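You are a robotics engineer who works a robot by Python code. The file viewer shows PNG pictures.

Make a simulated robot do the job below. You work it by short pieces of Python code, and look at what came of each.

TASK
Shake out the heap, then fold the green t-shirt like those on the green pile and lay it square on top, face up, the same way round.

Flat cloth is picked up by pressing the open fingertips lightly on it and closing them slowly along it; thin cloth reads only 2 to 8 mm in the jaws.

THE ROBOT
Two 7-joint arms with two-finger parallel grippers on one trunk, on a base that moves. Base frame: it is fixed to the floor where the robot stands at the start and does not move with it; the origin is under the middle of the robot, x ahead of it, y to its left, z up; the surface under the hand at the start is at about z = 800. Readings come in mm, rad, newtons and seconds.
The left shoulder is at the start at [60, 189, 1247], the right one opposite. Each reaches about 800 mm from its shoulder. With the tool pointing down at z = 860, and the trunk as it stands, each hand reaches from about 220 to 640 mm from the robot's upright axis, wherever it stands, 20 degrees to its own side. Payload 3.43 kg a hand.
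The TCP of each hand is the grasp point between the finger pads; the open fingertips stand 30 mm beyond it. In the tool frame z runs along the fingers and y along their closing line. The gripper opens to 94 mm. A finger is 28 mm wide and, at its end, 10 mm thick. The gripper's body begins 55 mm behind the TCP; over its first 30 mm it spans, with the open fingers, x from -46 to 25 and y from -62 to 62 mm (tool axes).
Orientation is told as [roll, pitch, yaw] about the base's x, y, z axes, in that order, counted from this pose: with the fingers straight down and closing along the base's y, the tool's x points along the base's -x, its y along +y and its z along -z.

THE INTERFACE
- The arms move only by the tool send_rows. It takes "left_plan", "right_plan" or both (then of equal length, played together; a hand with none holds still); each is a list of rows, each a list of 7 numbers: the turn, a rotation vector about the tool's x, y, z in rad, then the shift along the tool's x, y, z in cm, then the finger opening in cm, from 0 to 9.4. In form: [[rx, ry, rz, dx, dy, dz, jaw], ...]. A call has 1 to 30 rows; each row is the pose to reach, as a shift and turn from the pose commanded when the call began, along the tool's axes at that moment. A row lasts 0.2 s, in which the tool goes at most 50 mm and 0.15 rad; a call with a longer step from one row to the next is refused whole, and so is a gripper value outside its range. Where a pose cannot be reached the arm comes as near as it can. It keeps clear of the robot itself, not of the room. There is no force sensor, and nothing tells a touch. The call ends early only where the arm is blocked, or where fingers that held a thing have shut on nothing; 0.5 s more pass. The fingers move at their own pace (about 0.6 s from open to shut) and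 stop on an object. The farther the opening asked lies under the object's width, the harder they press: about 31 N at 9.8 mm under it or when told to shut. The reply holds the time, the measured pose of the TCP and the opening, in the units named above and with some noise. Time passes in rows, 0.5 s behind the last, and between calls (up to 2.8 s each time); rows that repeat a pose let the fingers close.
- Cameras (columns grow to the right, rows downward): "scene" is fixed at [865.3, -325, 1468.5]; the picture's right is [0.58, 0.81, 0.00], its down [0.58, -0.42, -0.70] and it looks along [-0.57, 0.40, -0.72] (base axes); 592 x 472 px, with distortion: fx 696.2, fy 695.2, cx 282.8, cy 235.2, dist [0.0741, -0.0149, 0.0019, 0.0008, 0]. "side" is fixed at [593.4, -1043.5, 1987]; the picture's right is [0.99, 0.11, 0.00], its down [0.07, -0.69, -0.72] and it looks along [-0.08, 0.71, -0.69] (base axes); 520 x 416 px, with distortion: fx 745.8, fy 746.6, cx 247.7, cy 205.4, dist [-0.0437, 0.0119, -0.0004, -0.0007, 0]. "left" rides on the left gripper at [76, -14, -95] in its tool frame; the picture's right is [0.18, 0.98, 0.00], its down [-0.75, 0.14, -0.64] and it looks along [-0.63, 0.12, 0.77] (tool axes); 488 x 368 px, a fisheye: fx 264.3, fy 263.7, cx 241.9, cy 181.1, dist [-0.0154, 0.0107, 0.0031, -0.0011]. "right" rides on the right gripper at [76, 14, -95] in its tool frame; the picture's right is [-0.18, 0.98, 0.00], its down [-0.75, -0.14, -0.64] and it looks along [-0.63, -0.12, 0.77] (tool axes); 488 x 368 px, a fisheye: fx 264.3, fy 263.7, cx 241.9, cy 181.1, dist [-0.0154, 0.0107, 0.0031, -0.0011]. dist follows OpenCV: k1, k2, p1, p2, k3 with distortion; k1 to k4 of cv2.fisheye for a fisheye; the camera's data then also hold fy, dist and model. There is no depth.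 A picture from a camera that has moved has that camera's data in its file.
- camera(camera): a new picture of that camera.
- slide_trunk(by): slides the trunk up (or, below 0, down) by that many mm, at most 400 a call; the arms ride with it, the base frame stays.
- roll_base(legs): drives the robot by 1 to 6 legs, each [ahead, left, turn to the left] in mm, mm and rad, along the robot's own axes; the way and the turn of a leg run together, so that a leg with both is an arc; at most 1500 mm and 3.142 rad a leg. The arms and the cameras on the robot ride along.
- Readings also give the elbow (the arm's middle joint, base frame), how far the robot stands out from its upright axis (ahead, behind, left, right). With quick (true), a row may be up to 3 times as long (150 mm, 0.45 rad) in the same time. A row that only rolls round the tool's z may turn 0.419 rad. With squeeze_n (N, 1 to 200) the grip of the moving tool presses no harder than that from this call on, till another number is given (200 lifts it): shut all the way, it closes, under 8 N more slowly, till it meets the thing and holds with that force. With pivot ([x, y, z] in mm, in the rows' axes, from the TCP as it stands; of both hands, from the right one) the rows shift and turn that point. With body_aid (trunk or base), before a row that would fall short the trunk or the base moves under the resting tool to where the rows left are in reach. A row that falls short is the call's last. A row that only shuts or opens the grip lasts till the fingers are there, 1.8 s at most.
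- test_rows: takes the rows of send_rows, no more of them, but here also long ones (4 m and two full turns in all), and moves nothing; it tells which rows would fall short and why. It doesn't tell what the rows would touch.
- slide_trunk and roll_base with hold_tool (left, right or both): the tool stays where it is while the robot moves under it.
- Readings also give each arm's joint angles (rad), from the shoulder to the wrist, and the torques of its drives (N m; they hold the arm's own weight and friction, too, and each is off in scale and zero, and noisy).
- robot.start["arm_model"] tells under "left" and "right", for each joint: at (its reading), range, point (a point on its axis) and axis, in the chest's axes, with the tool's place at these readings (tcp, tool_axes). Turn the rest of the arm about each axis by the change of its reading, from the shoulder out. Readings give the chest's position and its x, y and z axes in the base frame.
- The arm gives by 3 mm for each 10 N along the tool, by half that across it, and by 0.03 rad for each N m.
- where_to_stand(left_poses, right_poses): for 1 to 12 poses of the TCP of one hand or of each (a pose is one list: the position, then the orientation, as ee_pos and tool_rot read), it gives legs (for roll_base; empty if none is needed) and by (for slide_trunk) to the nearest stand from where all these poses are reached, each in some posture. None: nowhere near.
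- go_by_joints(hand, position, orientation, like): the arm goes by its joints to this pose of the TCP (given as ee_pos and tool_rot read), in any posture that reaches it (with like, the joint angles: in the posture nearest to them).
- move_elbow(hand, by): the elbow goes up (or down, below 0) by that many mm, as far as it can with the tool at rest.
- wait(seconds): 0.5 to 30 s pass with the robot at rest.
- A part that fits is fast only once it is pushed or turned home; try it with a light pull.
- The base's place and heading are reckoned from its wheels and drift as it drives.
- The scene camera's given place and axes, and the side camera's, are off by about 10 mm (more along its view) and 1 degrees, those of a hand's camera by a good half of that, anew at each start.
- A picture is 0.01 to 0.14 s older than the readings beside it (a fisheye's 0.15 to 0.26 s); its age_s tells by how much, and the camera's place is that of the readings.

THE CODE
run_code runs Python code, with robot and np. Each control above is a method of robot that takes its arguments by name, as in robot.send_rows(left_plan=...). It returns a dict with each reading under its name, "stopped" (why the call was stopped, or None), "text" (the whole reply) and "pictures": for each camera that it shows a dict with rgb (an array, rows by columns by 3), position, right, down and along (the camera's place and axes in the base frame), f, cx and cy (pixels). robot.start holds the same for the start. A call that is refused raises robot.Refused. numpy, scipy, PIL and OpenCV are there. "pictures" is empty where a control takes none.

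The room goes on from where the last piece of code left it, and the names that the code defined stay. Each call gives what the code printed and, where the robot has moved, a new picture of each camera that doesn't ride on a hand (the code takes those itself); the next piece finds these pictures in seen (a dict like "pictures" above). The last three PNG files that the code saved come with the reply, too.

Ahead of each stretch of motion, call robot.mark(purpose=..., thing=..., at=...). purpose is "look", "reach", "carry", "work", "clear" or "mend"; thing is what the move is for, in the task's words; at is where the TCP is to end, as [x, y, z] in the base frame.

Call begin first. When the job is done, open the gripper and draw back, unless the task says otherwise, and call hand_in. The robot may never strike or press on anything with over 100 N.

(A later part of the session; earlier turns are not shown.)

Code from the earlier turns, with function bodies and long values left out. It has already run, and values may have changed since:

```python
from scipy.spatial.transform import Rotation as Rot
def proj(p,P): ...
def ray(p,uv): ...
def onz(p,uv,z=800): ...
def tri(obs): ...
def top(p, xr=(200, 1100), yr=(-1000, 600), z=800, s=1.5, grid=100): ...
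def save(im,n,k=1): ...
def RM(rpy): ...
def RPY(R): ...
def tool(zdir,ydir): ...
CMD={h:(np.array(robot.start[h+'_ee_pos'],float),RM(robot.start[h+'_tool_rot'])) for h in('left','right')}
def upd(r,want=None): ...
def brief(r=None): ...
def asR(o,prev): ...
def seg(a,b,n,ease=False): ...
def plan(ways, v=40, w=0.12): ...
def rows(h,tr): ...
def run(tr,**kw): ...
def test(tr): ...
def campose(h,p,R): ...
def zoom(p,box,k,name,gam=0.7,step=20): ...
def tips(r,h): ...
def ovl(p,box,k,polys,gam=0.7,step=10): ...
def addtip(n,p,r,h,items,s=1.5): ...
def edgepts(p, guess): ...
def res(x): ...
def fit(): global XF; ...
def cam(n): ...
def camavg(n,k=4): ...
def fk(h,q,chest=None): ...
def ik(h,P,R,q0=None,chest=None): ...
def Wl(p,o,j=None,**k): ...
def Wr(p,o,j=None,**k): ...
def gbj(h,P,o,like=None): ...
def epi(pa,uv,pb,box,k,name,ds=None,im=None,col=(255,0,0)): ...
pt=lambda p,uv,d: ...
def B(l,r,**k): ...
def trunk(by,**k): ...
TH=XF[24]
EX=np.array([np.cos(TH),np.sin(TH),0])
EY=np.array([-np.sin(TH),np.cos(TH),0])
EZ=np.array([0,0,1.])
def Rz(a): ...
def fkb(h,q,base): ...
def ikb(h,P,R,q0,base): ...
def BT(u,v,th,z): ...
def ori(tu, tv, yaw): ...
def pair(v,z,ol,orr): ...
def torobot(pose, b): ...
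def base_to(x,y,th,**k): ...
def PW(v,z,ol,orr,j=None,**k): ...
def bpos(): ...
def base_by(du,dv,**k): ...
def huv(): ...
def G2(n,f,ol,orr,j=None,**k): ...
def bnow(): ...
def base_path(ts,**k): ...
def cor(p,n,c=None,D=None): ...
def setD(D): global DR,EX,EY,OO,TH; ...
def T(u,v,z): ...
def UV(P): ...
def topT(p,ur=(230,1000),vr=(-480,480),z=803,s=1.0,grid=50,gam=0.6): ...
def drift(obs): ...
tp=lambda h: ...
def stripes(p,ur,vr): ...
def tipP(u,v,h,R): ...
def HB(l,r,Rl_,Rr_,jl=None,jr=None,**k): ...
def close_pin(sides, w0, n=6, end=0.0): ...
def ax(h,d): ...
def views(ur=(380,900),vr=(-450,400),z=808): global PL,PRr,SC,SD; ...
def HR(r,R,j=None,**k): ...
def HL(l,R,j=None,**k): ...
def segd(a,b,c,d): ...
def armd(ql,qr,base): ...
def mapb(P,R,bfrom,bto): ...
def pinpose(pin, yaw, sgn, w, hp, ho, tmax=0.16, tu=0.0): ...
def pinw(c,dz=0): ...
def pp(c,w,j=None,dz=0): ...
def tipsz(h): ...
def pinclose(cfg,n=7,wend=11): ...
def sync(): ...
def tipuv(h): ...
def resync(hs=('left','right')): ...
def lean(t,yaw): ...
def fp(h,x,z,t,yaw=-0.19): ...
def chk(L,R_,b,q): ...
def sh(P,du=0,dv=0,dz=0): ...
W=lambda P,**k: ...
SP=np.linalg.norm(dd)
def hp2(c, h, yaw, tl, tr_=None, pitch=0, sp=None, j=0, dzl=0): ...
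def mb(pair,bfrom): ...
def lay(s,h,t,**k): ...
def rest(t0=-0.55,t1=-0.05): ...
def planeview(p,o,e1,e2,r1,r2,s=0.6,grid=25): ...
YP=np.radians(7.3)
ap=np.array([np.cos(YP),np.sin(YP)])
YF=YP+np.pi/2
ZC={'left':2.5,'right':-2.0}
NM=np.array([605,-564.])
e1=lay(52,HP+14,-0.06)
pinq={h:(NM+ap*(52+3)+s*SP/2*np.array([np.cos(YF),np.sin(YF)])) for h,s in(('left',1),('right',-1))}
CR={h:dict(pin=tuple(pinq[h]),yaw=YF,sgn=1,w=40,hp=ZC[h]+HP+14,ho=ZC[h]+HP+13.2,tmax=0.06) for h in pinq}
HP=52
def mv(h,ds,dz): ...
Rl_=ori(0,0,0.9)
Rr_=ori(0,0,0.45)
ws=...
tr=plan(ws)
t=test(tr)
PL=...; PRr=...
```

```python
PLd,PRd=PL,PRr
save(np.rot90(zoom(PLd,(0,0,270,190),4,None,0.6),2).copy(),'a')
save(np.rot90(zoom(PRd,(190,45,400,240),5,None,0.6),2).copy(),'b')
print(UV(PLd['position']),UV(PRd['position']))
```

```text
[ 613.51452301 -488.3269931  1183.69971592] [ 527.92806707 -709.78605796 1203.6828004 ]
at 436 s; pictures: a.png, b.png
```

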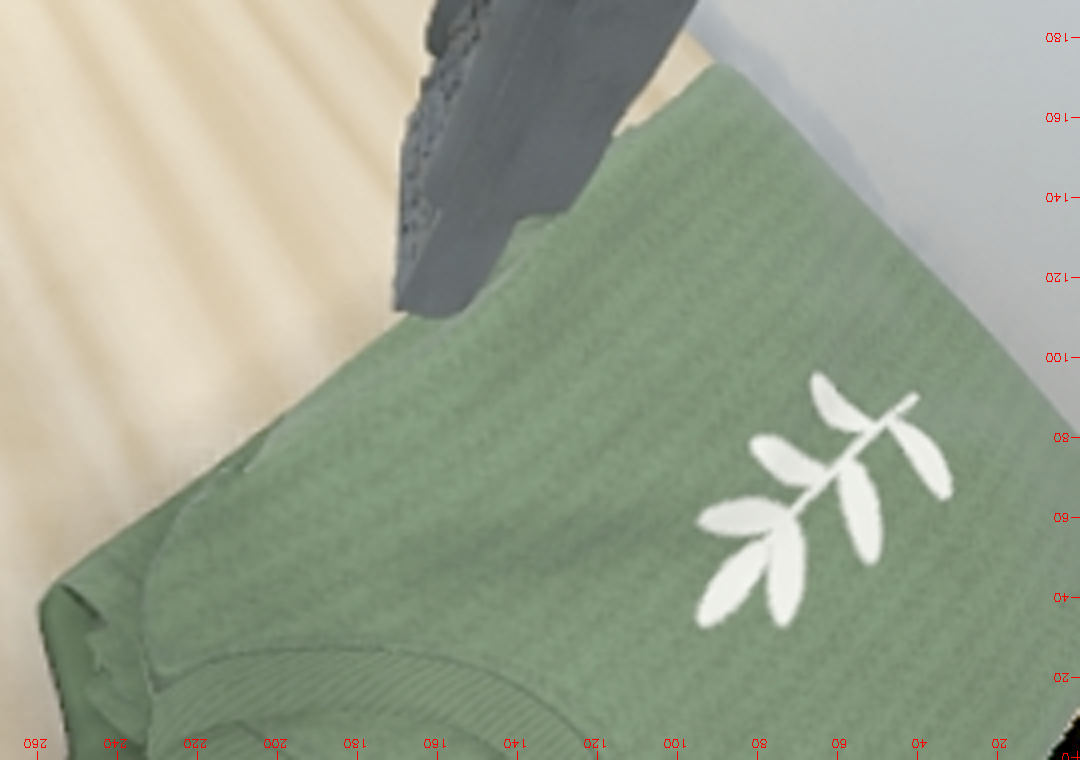

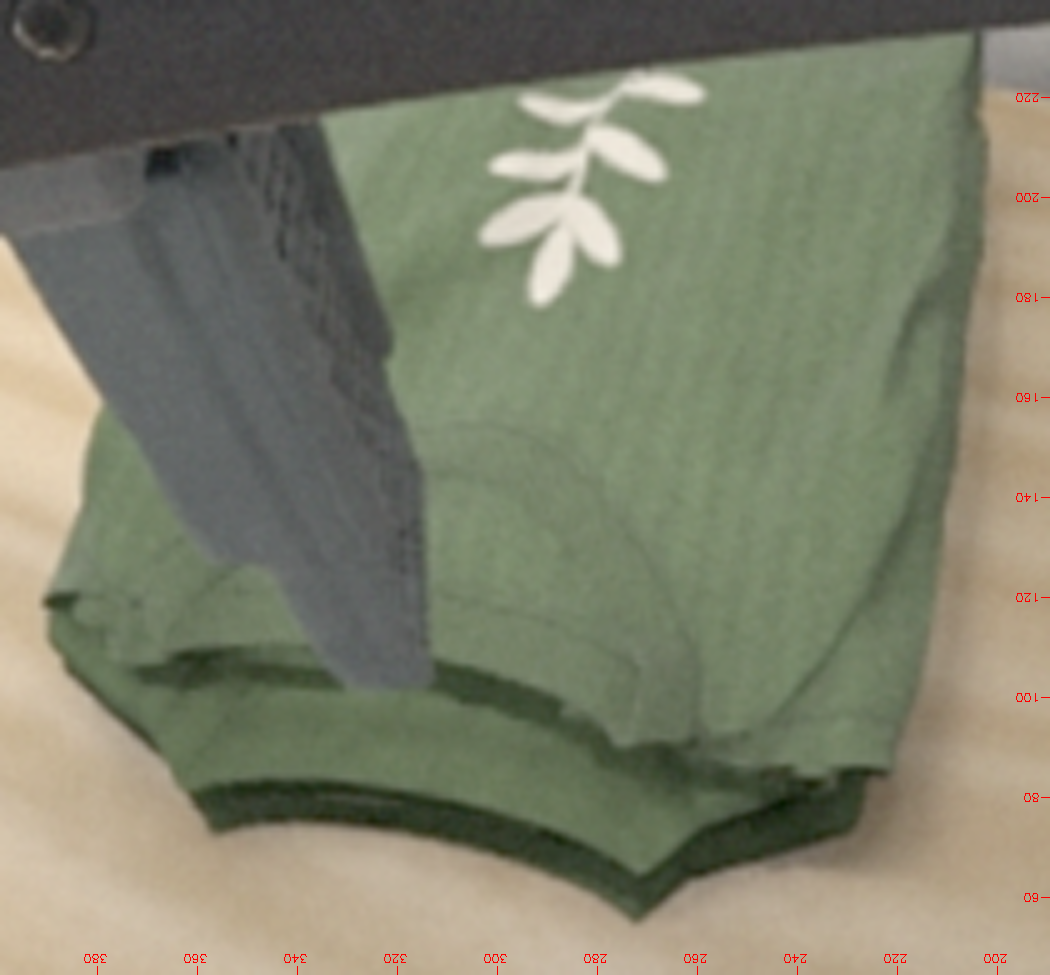

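```python
Lp=lambda x,y:(270-x/4-0.5,190-y/4-0.5); Rp=lambda x,y:(400-x/5-0.5,240-y/5-0.5)
def S(X):
    q=UV(X); d=q[:2]-NM; return np.array([d@ap,d@[-ap[1],ap[0]],q[2]]).round(1)
for n,a,b in [('tip',(701,626),(538,306)),('L1',(696,521),(479,240)),('R1',(782,627),(616,267)),('L2',(752,438),(489,165)),('R2',(872,564),(666,180)),('L3',(814,373),(519,98)),('R3',(948,498),(706,96)),('hemL',(62,584),(47,600))]:
    X,e=tri([(PLd,Lp(*a)),(PRd,Rp(*b))]); print(n,S(X),e)
for z in (850,862,875,888):
    print(z,'farL',S(onz(PLd,Lp(722,64),z)),'farmid',S(onz(PLd,Lp(930,265),z)),'far2',S(onz(PLd,Lp(1075,425),z)),'neckR',S(onz(PRd,Rp(618,746),z)),'neckL',S(onz(PRd,Rp(140,665),z)),'hemR',S(onz(PRd,Rp(890,772),z)))
for z in (842,850):
    print(z,'pile neckR',S(onz(PRd,Rp(642,874),z)),'neckL',S(onz(PRd,Rp(195,793),z)))
print('right edge',[S(onz(PRd,Rp(*q),850)) for q in [(920,680),(950,470),(985,160),(980,35)]])
print('left edge',[S(onz(PLd,Lp(*q),858)) for q in [(100,555),(290,410),(405,315),(615,135)]])
```

```text
tip [180.5 -10.6 871.1] [0.6, 0.6]
L1 [201.6  16.4 877.3] [0.1, 0.1]
R1 [201.1 -33.3 871.9] [0.7, 0.7]
L2 [234.7  21.6 882.9] [0.7, 0.7]
R2 [237.7 -44.  880.1] [0.8, 0.8]
L3 [269.1  19.2 887. ] [1.3, 1.3]
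R3 [273.9 -52.1 889.6] [0.3, 0.3]
hemL [ 40.6 128.7 859.8] [2.3, 2.3]
850 farL [396.1 132.  850. ] farmid [394.4  -4.5 850. ] far2 [ 392.2 -110.5  850. ] neckR [ 37.9 -66.5 850. ] neckL [ 32.3  90.  850. ] hemR [  41.  -143.9  850. ]
862 farL [382.5 129.9 862. ] farmid [380.9  -1.6 862. ] far2 [ 378.8 -103.9  862. ] neckR [ 33.4 -68.8 862. ] neckL [ 28.   82.4 862. ] hemR [  36.3 -143.6  862. ]
875 farL [367.7 127.6 875. ] farmid [366.2   1.4 875. ] far2 [364.2 -96.7 875. ] neckR [ 28.5 -71.4 875. ] neckL [ 23.3  74.1 875. ] hemR [  31.3 -143.2  875. ]
888 farL [353.  125.4 888. ] farmid [351.6   4.5 888. ] far2 [349.6 -89.5 888. ] neckR [ 23.7 -73.9 888. ] neckL [ 18.7  65.8 888. ] hemR [  26.4 -142.9  888. ]
842 pile neckR [  3.1 -79.3 842. ] neckL [ -1.8  59.7 842. ]
850 pile neckR [  0.9 -80.5 850. ] neckL [ -3.9  55.4 850. ]
right edge [array([  71. , -149.6,  850. ]), array([ 146.8, -153. ,  850. ]), array([ 296.3, -158.5,  850. ]), array([ 378.9, -154. ,  850. ])]
left edge [array([ 53.5, 131.5, 858. ]), array([130.7, 135.7, 858. ]), array([184.8, 138.1, 858. ]), array([310.6, 139.8, 858. ])]
at 436 s; pictures: none, as the robot has not moved
```

```python
def SP_(s,l): return NM+ap*s+np.array([-ap[1],ap[0]])*l
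def Rp_(t,pitch,yaw=None):
    yaw=YF if yaw is None else yaw
    return Rot.from_rotvec(-pitch*(Rz(yaw+TH)@np.array([0,1.,0]))).as_matrix()@lean(t,yaw)
Rk=Rp_(-0.42,0.3); q=SP_(295,-205)
tr=plan([HR((*SP_(200,-190),210),Rp_(-0.2,0.1,1.2),8,v=40,w=0.14),HR((*q,120),Rk,8,v=30,w=0.14)]); t=test(tr)
print(Rk[:,2]@EX,Rk[:,2]@EY)
if 'every row' in t['text']:
    robot.mark(purpose='look',thing='fold end of the green t-shirt on the pile',at=[float(x) for x in tipP(*q,120,Rk)])
    r=run(tr); huv(); brief()
    PRe=camavg('right',4)
    save(np.rot90(zoom(PRe,(0,0,488,260),2,None,0.55),2).copy(),'a')
    A3=ap[0]*EX+ap[1]*EY; L3=-ap[1]*EX+ap[0]*EY
    save(planeview(PRe,T(*SP_(0,-145),0),A3,EZ,(150,440),(780,930),s=0.3,grid=10),'b')
```

```text
11 rows: right hand would fall short: row 11 (row 11: the arm is stretched; short by 18.0 mm and 0.07 rad; the last pose is in reach with the trunk moved by -50.0 mm; with body_aid the robot looks for a place from which the rows are in reach)
0.3701686920488728 0.3194609816398682
at 436 s; pictures: scene, side
```

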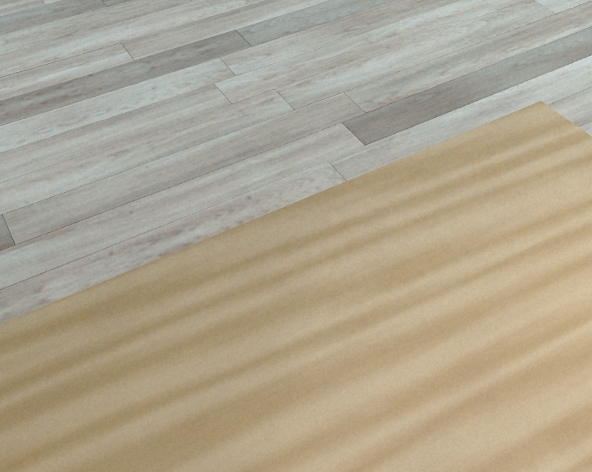

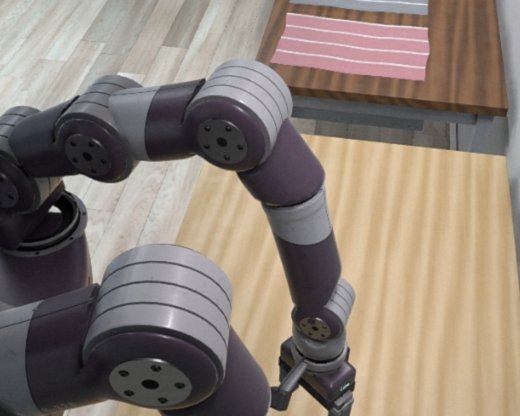

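```python
Rk=Rp_(-0.5,0.3); q=SP_(275,-205)
tr=plan([HR((*SP_(190,-190),215),Rp_(-0.2,0.1,1.2),8,v=40,w=0.14),HR((*q,125),Rk,8,v=30,w=0.14)]); t=test(tr)
if 'every row' in t['text']:
    robot.mark(purpose='look',thing='fold end of the green t-shirt on the pile',at=[float(x) for x in tipP(*q,125,Rk)])
    r=run(tr); huv(); brief()
    PRe=camavg('right',4)
    save(np.rot90(zoom(PRe,(0,0,488,260),2,None,0.55),2).copy(),'a')
    A3=ap[0]*EX+ap[1]*EY; L3=-ap[1]*EX+ap[0]*EY
    save(planeview(PRe,T(*SP_(0,-145),0),A3,EZ,(130,440),(780,930),s=0.3,grid=10),'b')
```

```text
11 rows: every row is in reach
L [ 650. -420. 1071.] R [ 899. -736.  934.] base [ 2.1999e+02 -5.4564e+02  9.0000e-02] w 79.4 80.0
t 439.6 stopped None
  left [623.2, -485.7, 1090.2] [0.002, 0.0, 0.819] w 79.4 q [-0.265, 1.007, -0.016, 1.894, -0.005, 0.255, 1.082]
  right [837.0, -826.4, 949.8] [-0.498, -0.3, 1.611] w 80.0 q [0.246, 1.78, -0.003, 0.66, 0.997, 0.471, -2.628]
  base [184.8, -575.2, 0.006] chest [189.6, -575.8, 1406.2]
at 440 s; pictures: scene, side, a.png, b.png
```

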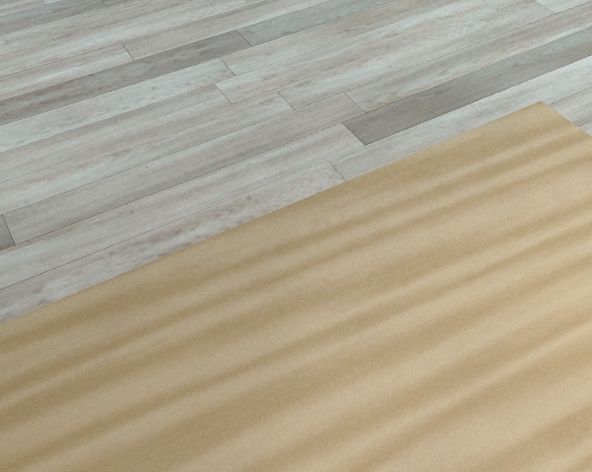

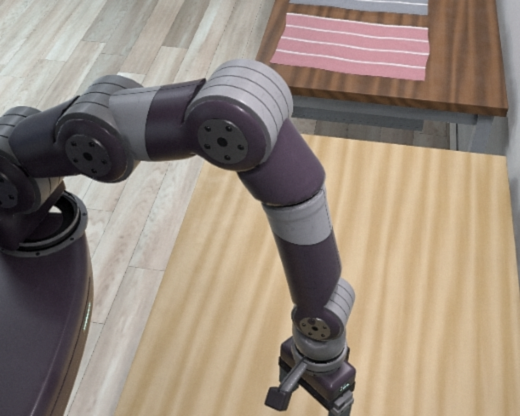

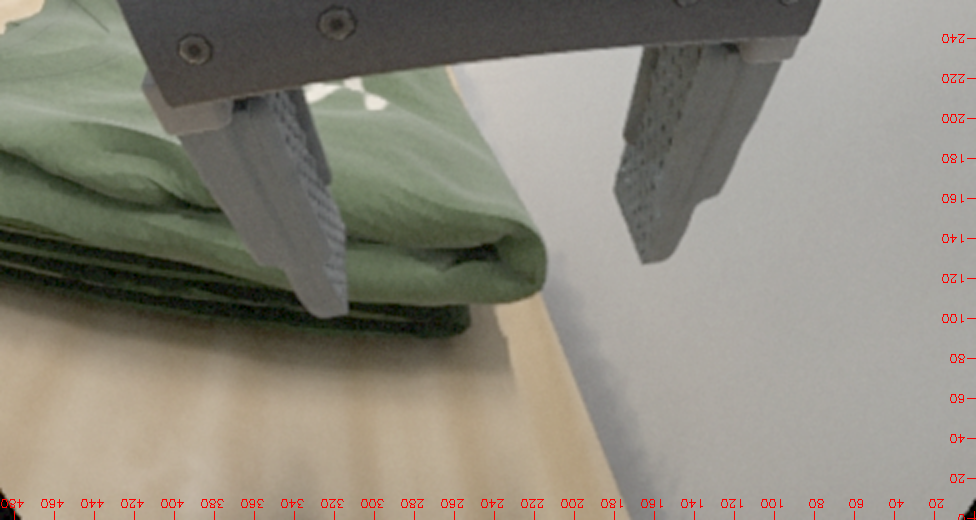

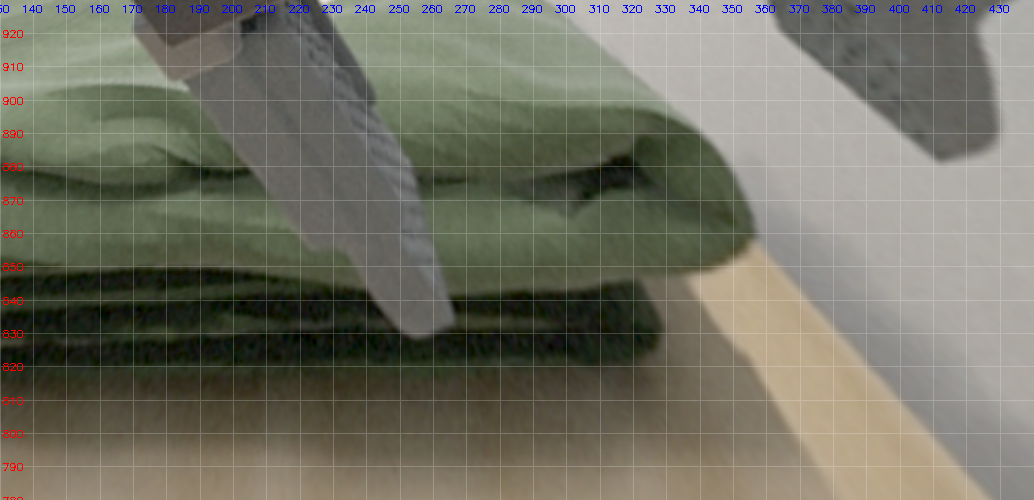

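```python
robot.mark(purpose='work',thing='fold of the green t-shirt (pat flat)',at=[float(x) for x in T(*SP_(312,-85),895)])
r=trunk(-100,hold_tool='right'); huv(); sync(); resync()
Rq=Rp_(0,0.6,YP); print(Rq[:,2]@EX,Rq[:,2]@EY)
def pat(h,s=314): return B((tipP(*SP_(s,72),h+ZC['left'],Rq),Rq,8),(tipP(*SP_(s,-88),h+ZC['right'],Rq),Rq,8))
w0=B((tipP(*SP_(190,100),200,Rp_(0,0.3,0.5)),Rp_(0,0.3,0.5),8),(tipP(*SP_(280,-160),165,Rp_(-0.25,0.45,0.85)),Rp_(-0.25,0.45,0.85),8),v=40,w=0.14)
p1=pat(125); p1.update(v=35,w=0.14); p2=pat(72); p2['v']=12
tr=plan([w0,p1,p2]); t=test(tr)
```

```text
L [ 650. -420.  971.] R [ 899. -736.  934.] base [ 2.1999e+02 -5.4564e+02  9.0000e-02] w 79.4 80.0
left meas-cmd [-0.8  1.   0.1] [-0.002 -0.002 -0.002]
right meas-cmd [0.  0.8 0.1] [-0.002  0.001  0.002]
0.5600657314108242 0.07174607488163862
16 rows: right hand would fall short: row 11 (row 11: the arm can't take that pose from this posture; short by 16.0 mm and 0.105 rad; another posture of the arm reaches the last pose; with body_aid the robot looks for a place from which the rows are in reach)
at 442 s; pictures: scene, side
```

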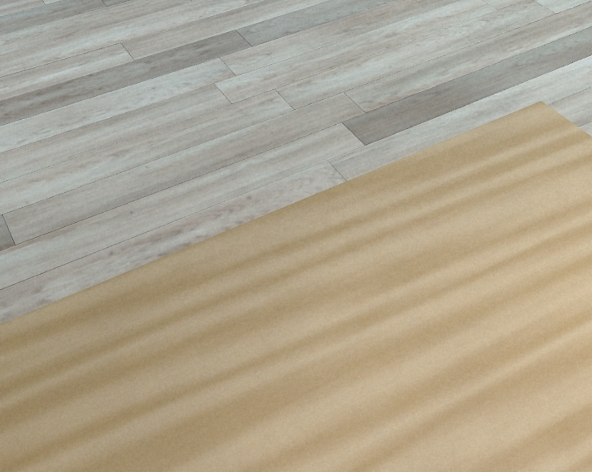

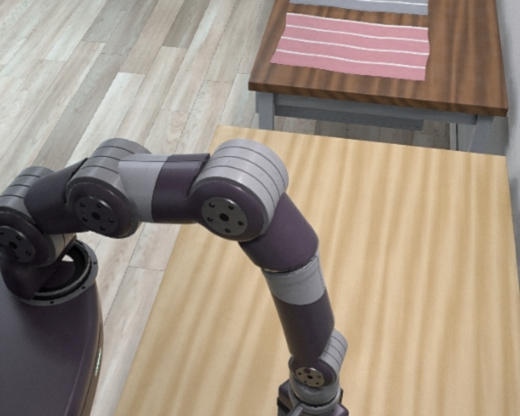

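```python
brief()
for pt_ in (0.5,0.42):
    Rq=Rp_(0,pt_,YP)
    Rw=Rp_(-0.25,0.33,0.85)
    w0=B((tipP(*SP_(190,100),200,Rp_(0,0.2,0.5)),Rp_(0,0.2,0.5),8),(tipP(*SP_(295,-160),165,Rw),Rw,8),v=40,w=0.14)
    p1=pat(125); p1.update(v=35,w=0.14); p2=pat(70); p2['v']=12
    tr=plan([w0,p1,p2]); t=test(tr)
    if 'every row' in t['text']: break
print(pt_)
```

```text
t 441.9 stopped None
  left [623.0, -484.8, 990.1] [0.002, -0.002, 0.819] w 79.4 q [-0.265, 0.951, 0.112, 1.817, -0.007, 0.258, 1.082]
  right [836.7, -825.9, 950.3] [-0.497, -0.3, 1.613] w 80.0 q [0.246, 1.34, 0.183, 0.972, 1.101, 0.443, -2.745]
  base [184.8, -575.2, 0.006] chest [189.3, -575.8, 1309.7]
16 rows: every row is in reach
0.5
at 442 s; pictures: scene, side
```

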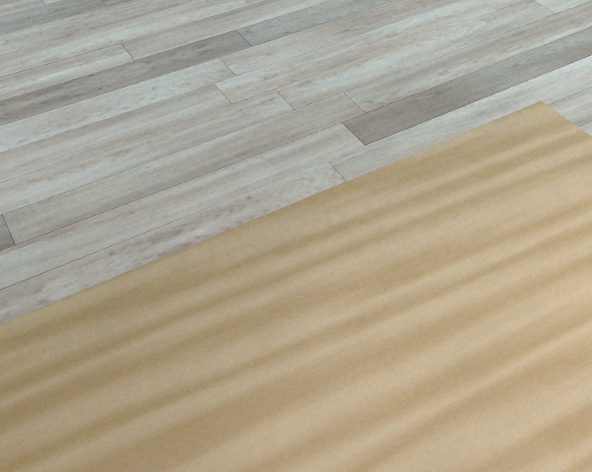

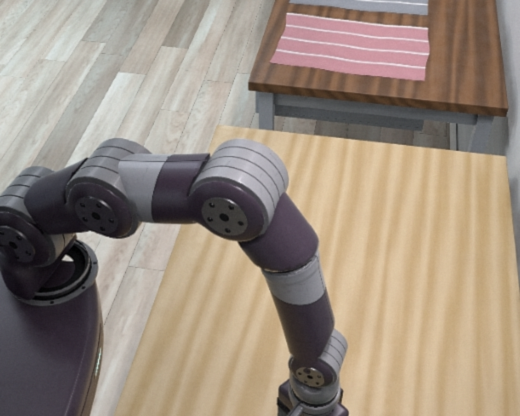

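```python
r=run(tr); huv(); sync()
PL=camavg('left',2); PRr=camavg('right',2)
save(np.vstack([np.rot90(zoom(PL,(0,0,488,260),2,None,0.55),2),np.rot90(zoom(PRr,(0,0,488,260),2,None,0.55),2)]).copy(),'a')
Ru=Rp_(0,0.2,YP)
u1=pat(110); u1['v']=15
u2=B((tipP(*SP_(215,90),215,Ru),Ru,8),(tipP(*SP_(215,-110),215,Ru),Ru,8),v=35)
tr=plan([u1,u2]); t=test(tr)
if 'every row' in t['text'] and not r['stopped']:
    robot.mark(purpose='clear',thing='fold of the green t-shirt',at=[float(x) for x in u2['right'][0]])
    r=run(tr); huv(); sync()
    PLf=camavg('left',3); PRf=camavg('right',3)
    save(np.vstack([np.rot90(zoom(PLf,(0,0,488,260),2,None,0.55),2),np.rot90(zoom(PRf,(0,0,488,260),2,None,0.55),2)]).copy(),'b')
    save(np.hstack([topT(p,ur=(700,1050),vr=(-730,-340),z=885,s=0.6,grid=50) for p in (PLf,PRf)]),'c')
```

```text
L [ 902. -453.  882.] R [ 922. -612.  878.] base [ 2.1999e+02 -5.4564e+02  9.0000e-02] w 79.4 80.0
left meas-cmd [ 0.8 -1.8  2.8] [ 0.003 -0.002  0.005]
right meas-cmd [-0.6  0.2  2.2] [-0.002 -0.006  0.001]
8 rows: every row is in reach
L [ 805. -448. 1026.] R [ 830. -646. 1026.] base [ 2.1999e+02 -5.4564e+02  9.0000e-02] w 79.4 80.0
left meas-cmd [-0.8 -0.5  0.1] [ 0.005  0.001 -0.001]
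right meas-cmd [-1.5 -0.4  0.1] [-0.002 -0.002 -0.001]
at 448 s; pictures: scene, side, a.png, b.png, c.png
```

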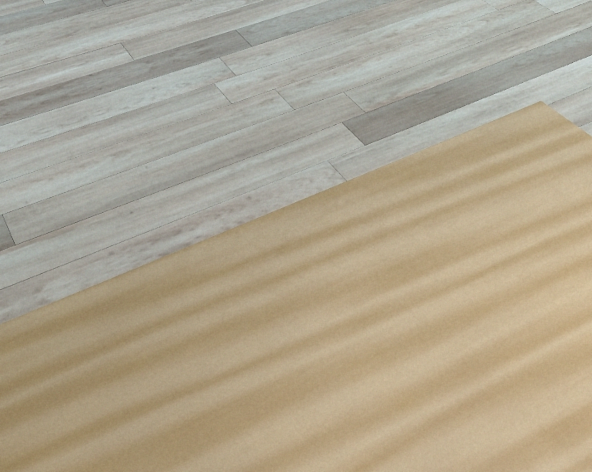

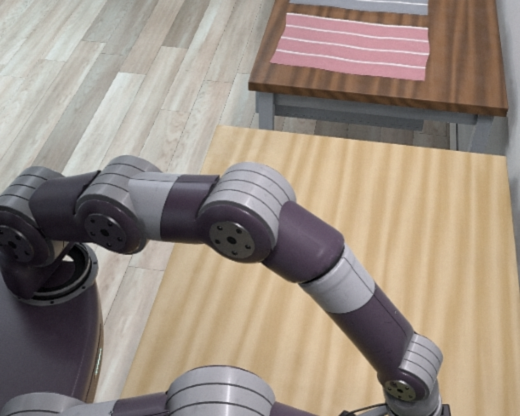

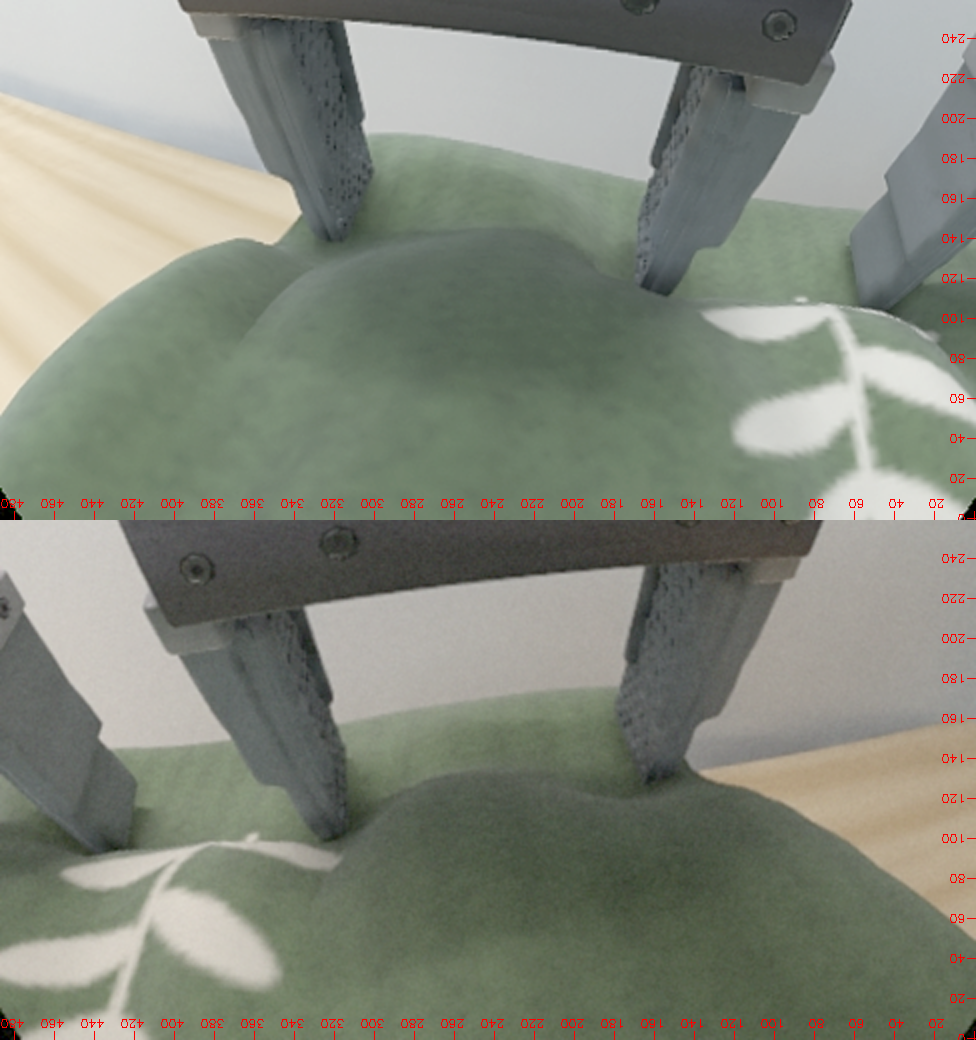

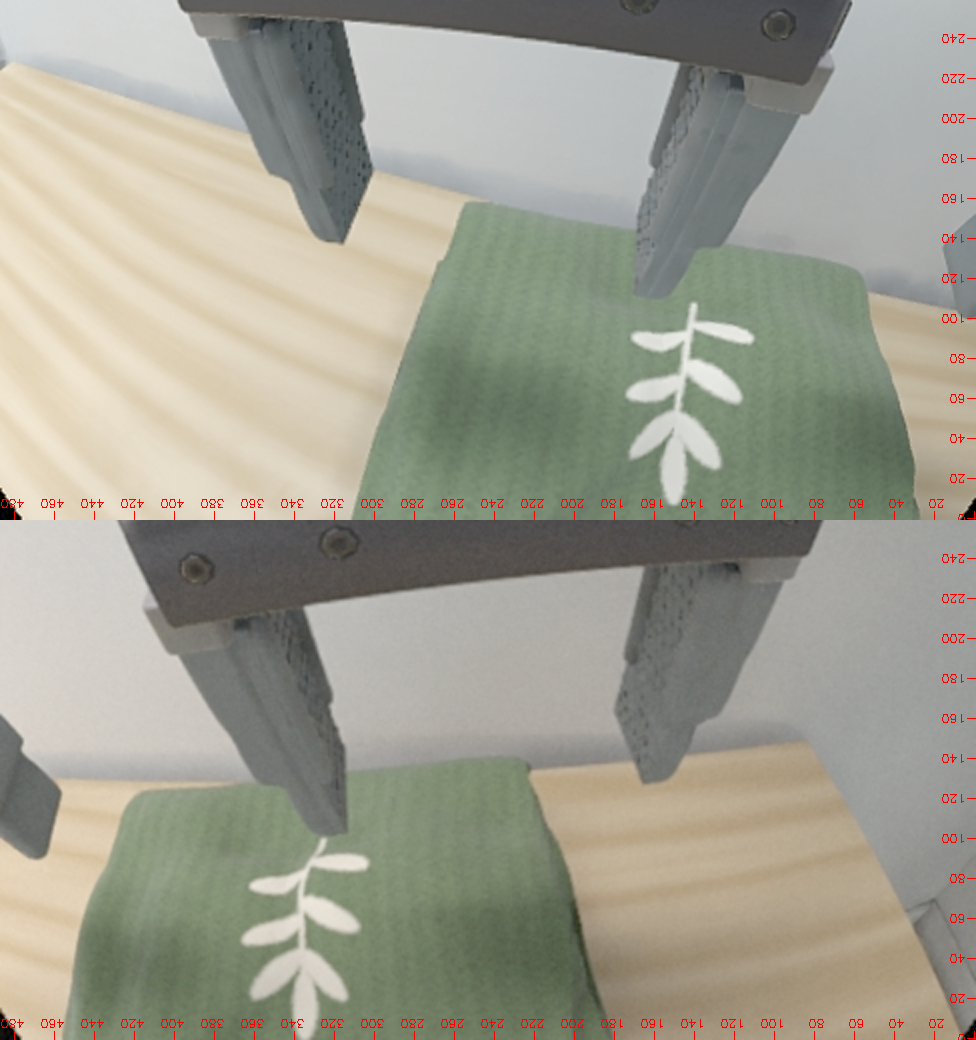

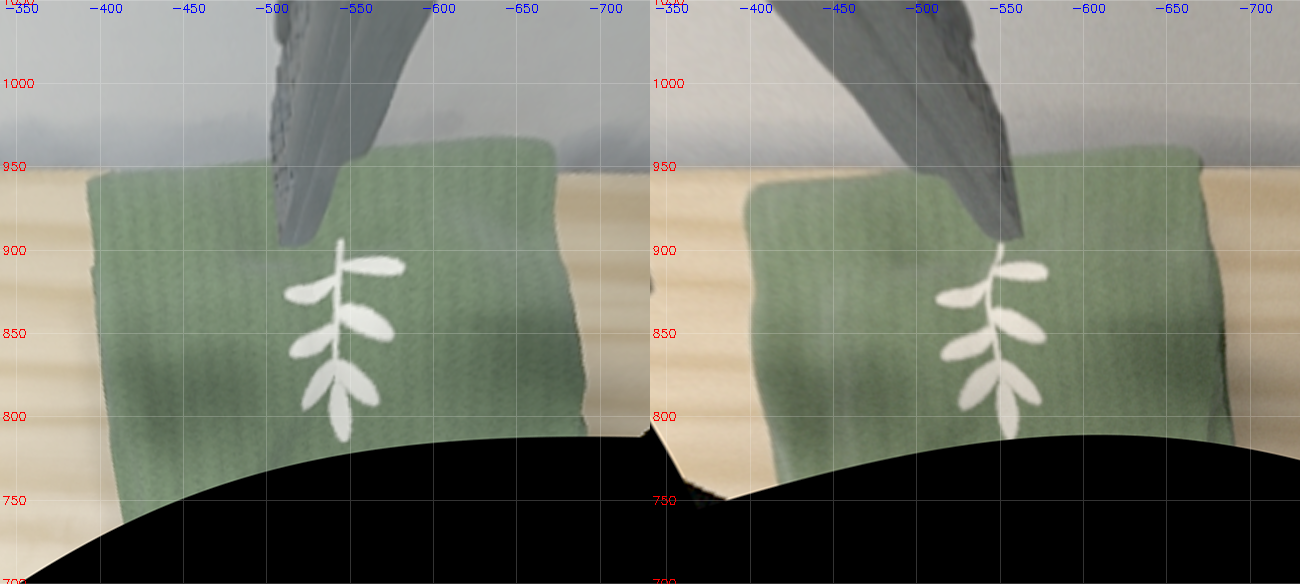

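```python
Lq=lambda x,y:(488-x/2-0.5,260-y/2-0.5); Rq_=lambda x,y:(488-x/2-0.5,260-(y-520)/2-0.5)
for n,a,b in [('stem',(693,303),(324,840)),('L3',(631,337),(249,885)),('R3',(754,340),(369,863)),('L2',(626,396),(241,940)),('R2',(741,400),(360,929)),('L1',(630,458),(251,998)),('R1',(719,467),(347,999)),('farR',(862,272),(528,764)),('farL',(465,204),(134,794))]:
    X,e=tri([(PLf,Lq(*a)),(PRf,Rq_(*b))]); print(n,S(X),e)
```

```text
stem [306.7 -21.3 875.6] [1.8, 1.8]
L3 [271.9  19.3 884.7] [1.0, 1.0]
R3 [274.7 -51.4 890.8] [0.6, 0.6]
L2 [236.7  20.5 884.5] [0.3, 0.3]
R2 [240.2 -43.4 882.7] [0.8, 0.8]
L1 [205.5  15.2 878.8] [0.0, 0.0]
R1 [205.2 -33.1 873.8] [0.3, 0.3]
farR [ 335.8 -149.7  887.3] [3.4, 3.4]
farL [357.6 129.1 879.4] [1.5, 1.5]
at 448 s; pictures: none, as the robot has not moved
```

```python
Rv=lean(0,YP+0.25)
v1=B((tipP(*SP_(50,100),165,Rv),Rv,5),(tipP(*SP_(50,-105),165,Rv),Rv,5),v=35)
tr=plan([v1]); t=test(tr)
if 'every row' in t['text']:
    robot.mark(purpose='reach',thing='shoulders of the green t-shirt on the pile',at=[float(x) for x in T(*SP_(55,-95),895)])
    r=run(tr); huv(); sync(); brief()
    PLg=camavg('left',4); PRg=camavg('right',4)
    save(np.vstack([np.rot90(zoom(PLg,(0,0,488,260),2,None,0.55),2),np.rot90(zoom(PRg,(0,0,488,260),2,None,0.55),2)]).copy(),'b')
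    save(np.vstack([planeview(p,T(*SP_(0,0),866),-L3,A3,(-190,190),(-30,170),s=0.35,grid=20) for p in (PLg,PRg)]),'c')
```

```text
5 rows: every row is in reach
L [ 642. -458.  976.] R [ 668. -662.  976.] base [ 2.2009e+02 -5.4563e+02  9.0000e-02] w 50.5 50.0
left meas-cmd [-0.4  0.1  0.3] [0.003 0.    0.002]
right meas-cmd [-0.1 -0.4  0.3] [-0.    -0.003 -0.005]
t 450.0 stopped None
  left [612.1, -523.4, 995.3] [-0.003, 0.0, 0.292] w 50.5 q [-0.367, 0.892, 0.204, 1.763, 0.009, 0.279, 0.642]
  right [621.4, -728.7, 995.3] [0.0, -0.003, 0.299] w 50.0 q [-0.086, 0.897, 0.155, 1.869, 0.003, 0.215, -0.209]
  base [184.9, -575.2, 0.006] chest [189.3, -575.1, 1309.7]
at 450 s; pictures: scene, side, b.png, c.png
```

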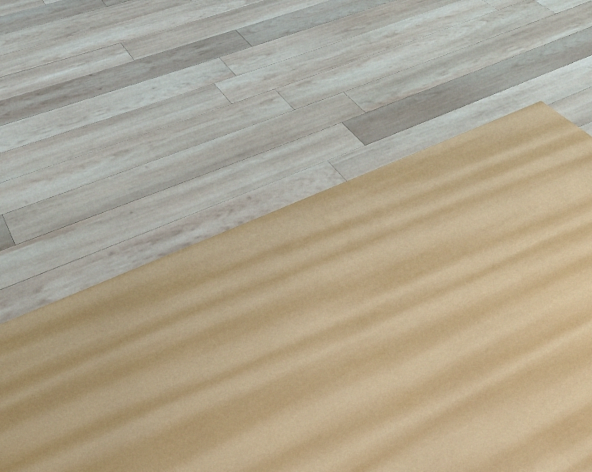

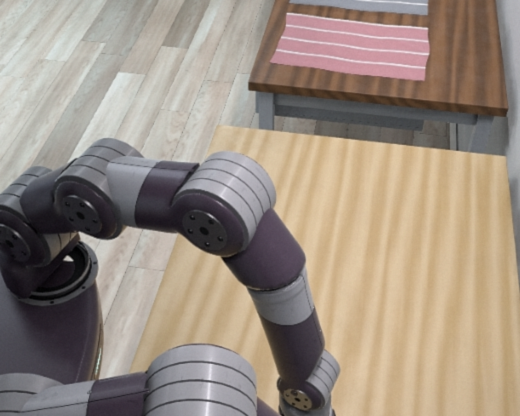

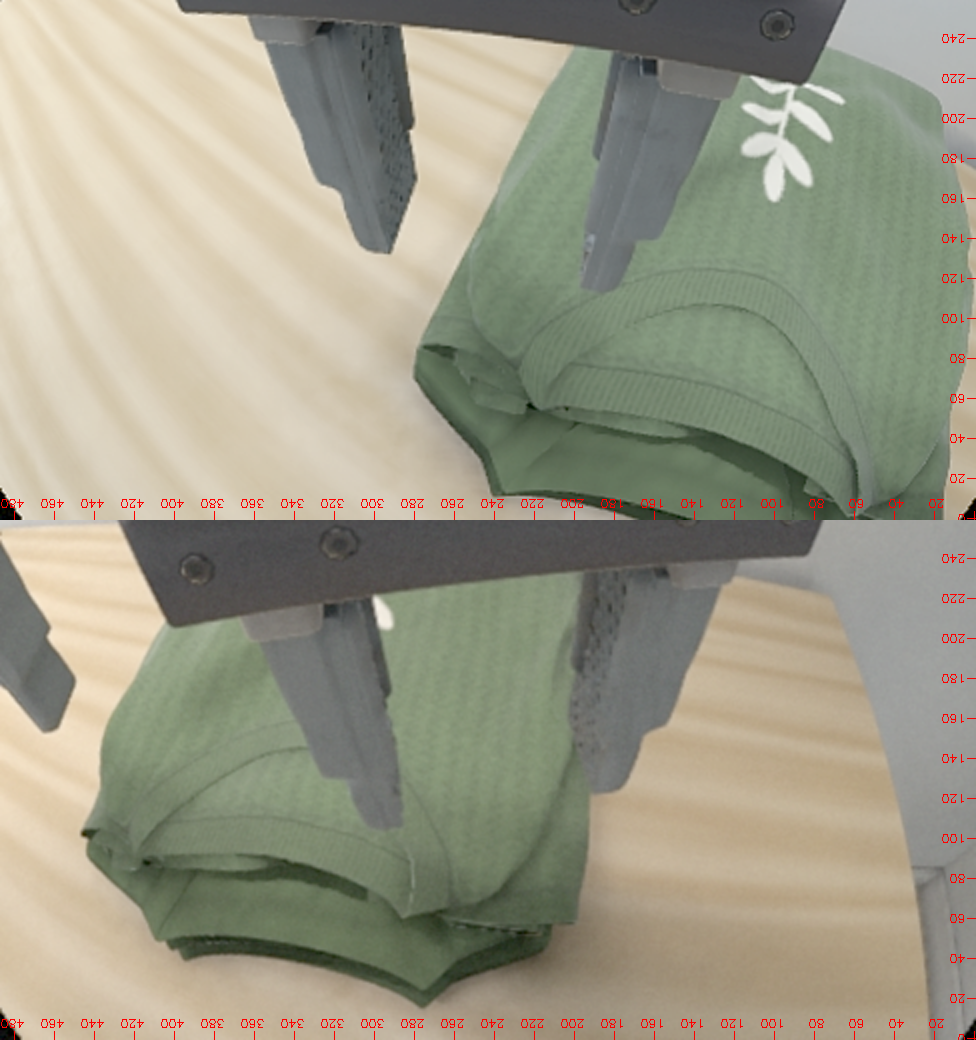

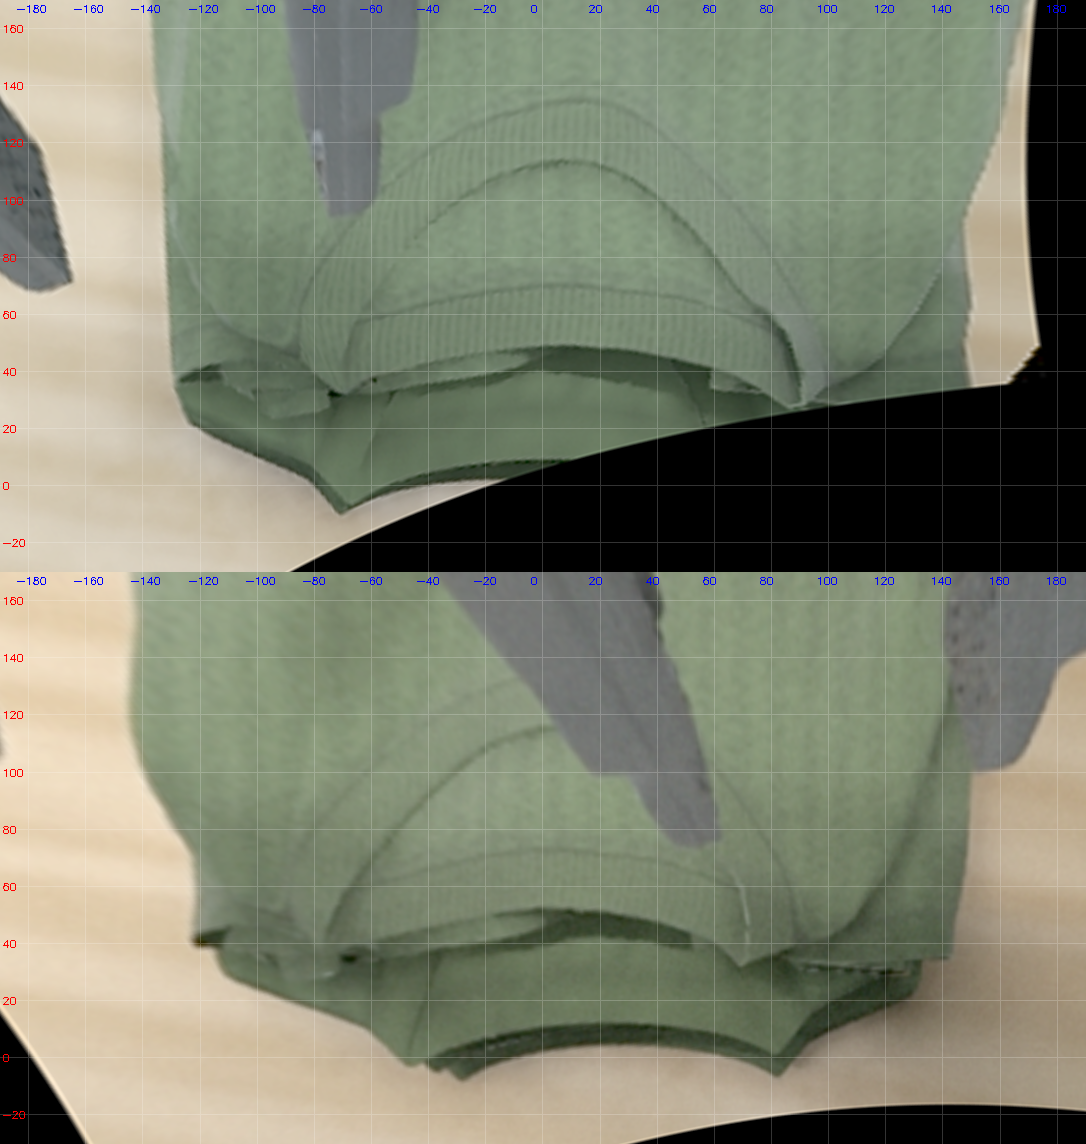

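```python
CT={'left':dict(pin=tuple(SP_(90,108)),yaw=YF,sgn=1,w=42,hp=ZC['left']+61.5,ho=ZC['left']+56,tmax=0.2),
    'right':dict(pin=tuple(SP_(84,-118)),yaw=YF,sgn=1,w=42,hp=ZC['right']+61,ho=ZC['right']+55.5,tmax=0.2)}
tr=plan([B(pp(CT['left'],42,dz=32),pp(CT['right'],42,dz=32),v=30,w=0.15)]); 
t=test(plan([B(pp(CT['left'],42,dz=32),pp(CT['right'],42,dz=32),v=30,w=0.15),B(pp(CT['left'],42),pp(CT['right'],42),v=10),B(pp(CT['left'],11),pp(CT['right'],11),n=5),B(sh(pp(CT['left'],11),-30,-4,12),sh(pp(CT['right'],11),-30,-4,12),n=3)]))
if 'every row' in t['text']:
    r=run(tr); huv(); sync(); brief()
    PL=camavg('left',3); PRr=camavg('right',3)
    save(np.vstack([np.rot90(zoom(PL,(0,0,488,260),2,None,0.55),2),np.rot90(zoom(PRr,(0,0,488,260),2,None,0.55),2)]).copy(),'b')
    save(np.vstack([planeview(p,T(*SP_(0,0),864),-L3,A3,(-190,190),(-30,170),s=0.35,grid=20) for p in (PL,PRr)]),'c')
```

```text
21 rows: every row is in reach
L [ 659. -448.  905.] R [ 681. -673.  900.] base [ 2.2009e+02 -5.4563e+02  9.0000e-02] w 41.5 41.0
left meas-cmd [0.  0.1 0.5] [-0.005  0.003  0.006]
right meas-cmd [-0.  -0.4  0.3] [-0.001 -0.    -0.001]
t 452.5 stopped None
  left [628.1, -514.7, 924.1] [-0.101, 0.002, 1.609] w 41.5 q [-0.353, 0.991, 0.424, 1.525, -0.344, 0.11, 2.293]
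  right [632.0, -741.2, 918.9] [-0.105, 0.0, 1.616] w 41.0 q [-0.052, 1.016, 0.368, 1.648, -0.569, 0.003, -0.988]
  base [184.9, -575.2, 0.006] chest [189.0, -575.2, 1309.7]
at 453 s; pictures: scene, side, b.png, c.png
```

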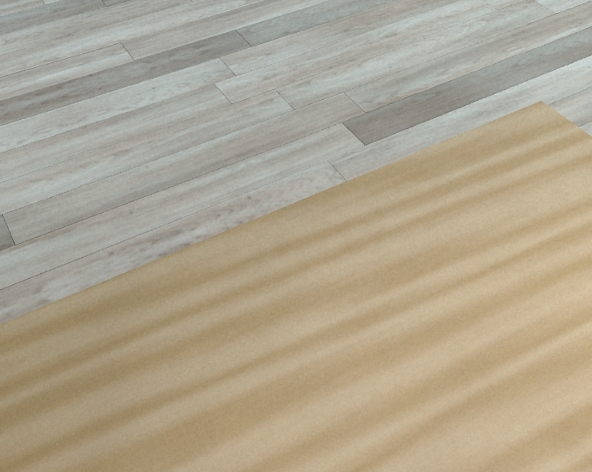

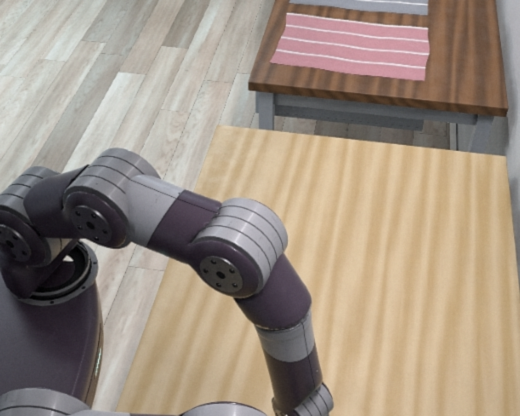

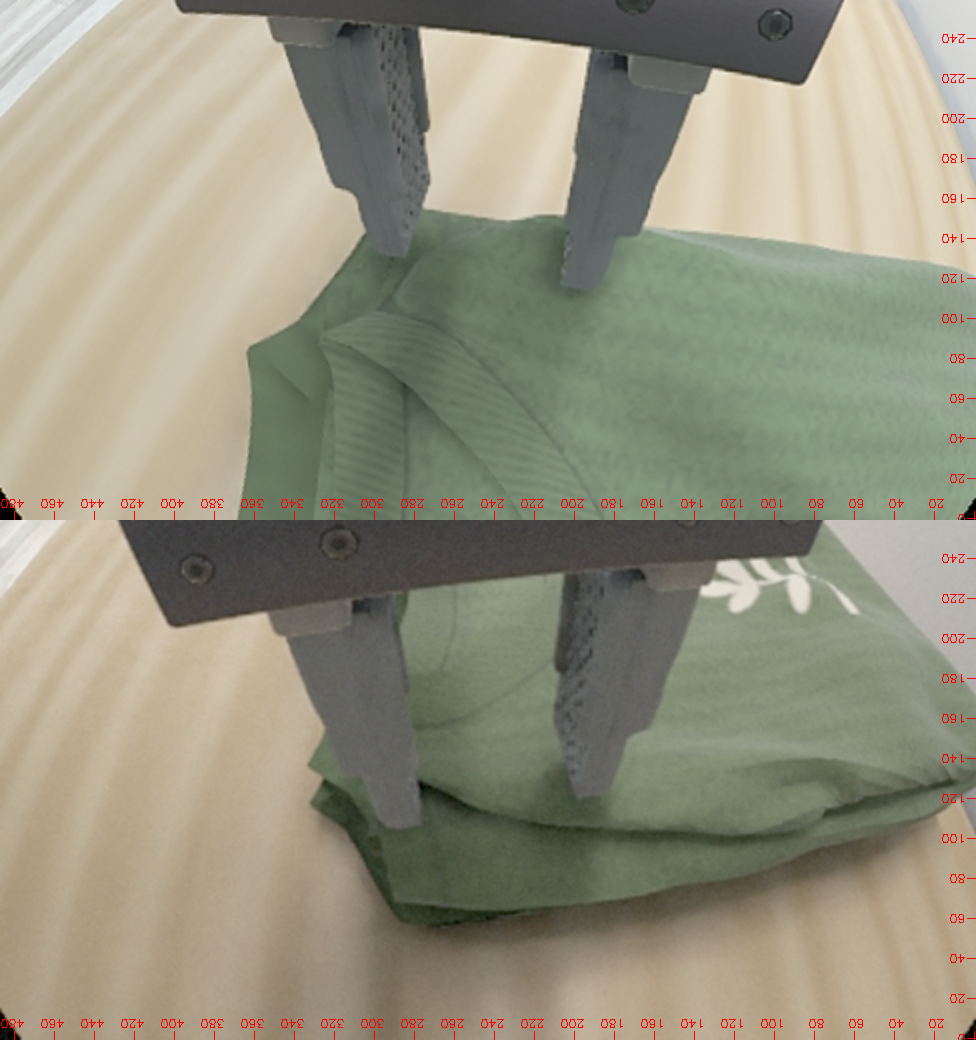

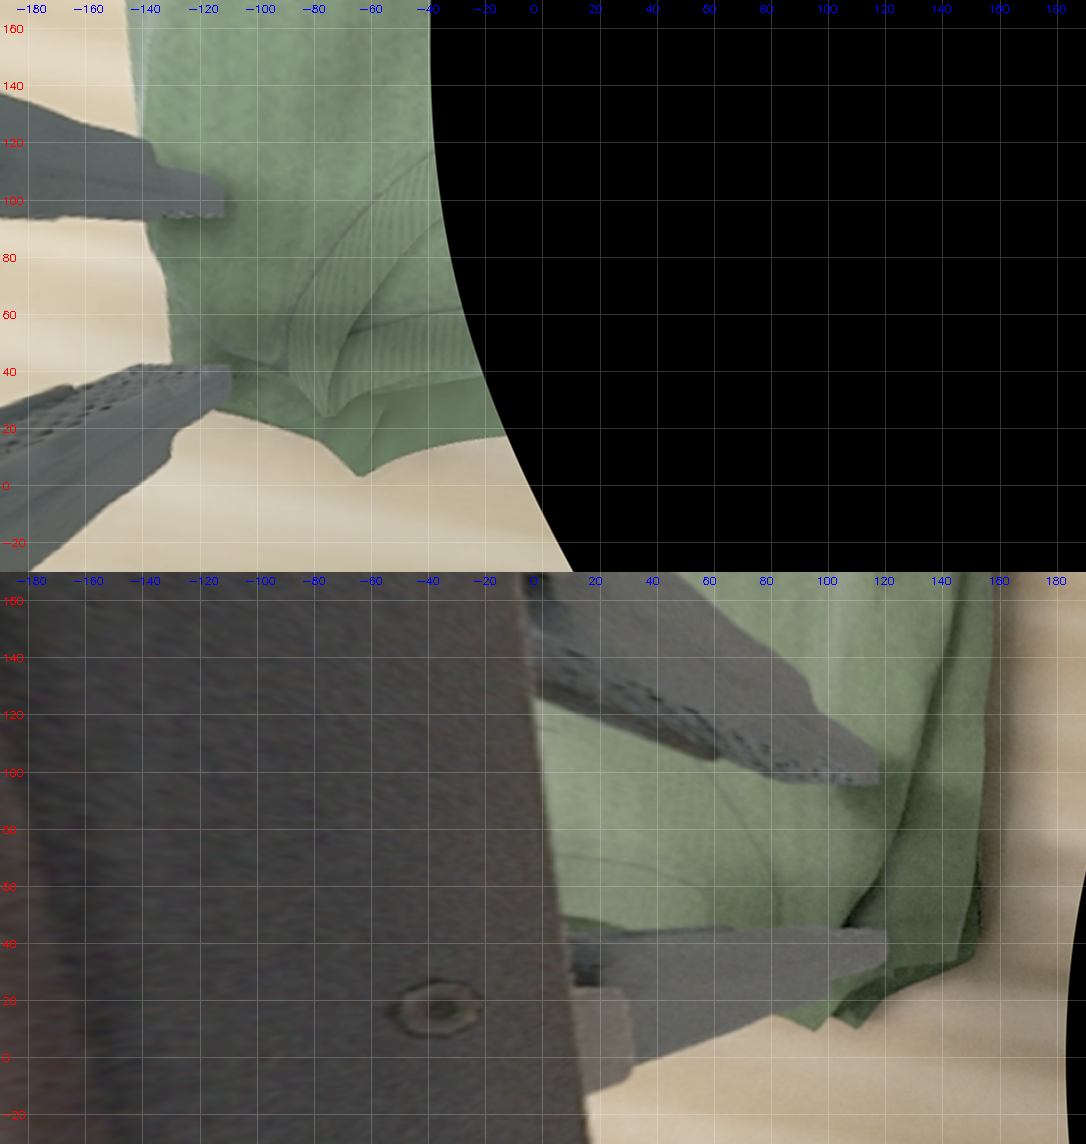

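```python
CT['left'].update(pin=tuple(SP_(86,107))); CT['right'].update(pin=tuple(SP_(83,-113)))
tr=plan([B(pp(CT['left'],42),pp(CT['right'],42),v=9)]); t=test(tr)
if 'every row' in t['text']:
    r=run(tr); huv(); sync()
    for h in CT: print(h,np.array(tipsz(h))-ZC[h])
    PL=camavg('left',3); PRr=camavg('right',3)
    save(np.vstack([np.rot90(zoom(PL,(0,0,488,260),2,None,0.55),2),np.rot90(zoom(PRr,(0,0,488,260),2,None,0.55),2)]).copy(),'b')
```

```text
4 rows: every row is in reach
L [ 655. -450.  873.] R [ 680. -668.  868.] base [ 2.2009e+02 -5.4573e+02  9.0000e-02] w 40.9 40.8
left meas-cmd [ 0.4 -0.4  6.1] [0.    0.007 0.   ]
right meas-cmd [-0.4 -1.2  5.3] [ 0.001  0.002 -0.   ]
left [68.6 67.5 63.2 62.1]
right [67.3 66.3 61.9 60.8]
at 454 s; pictures: scene, side, b.png
```

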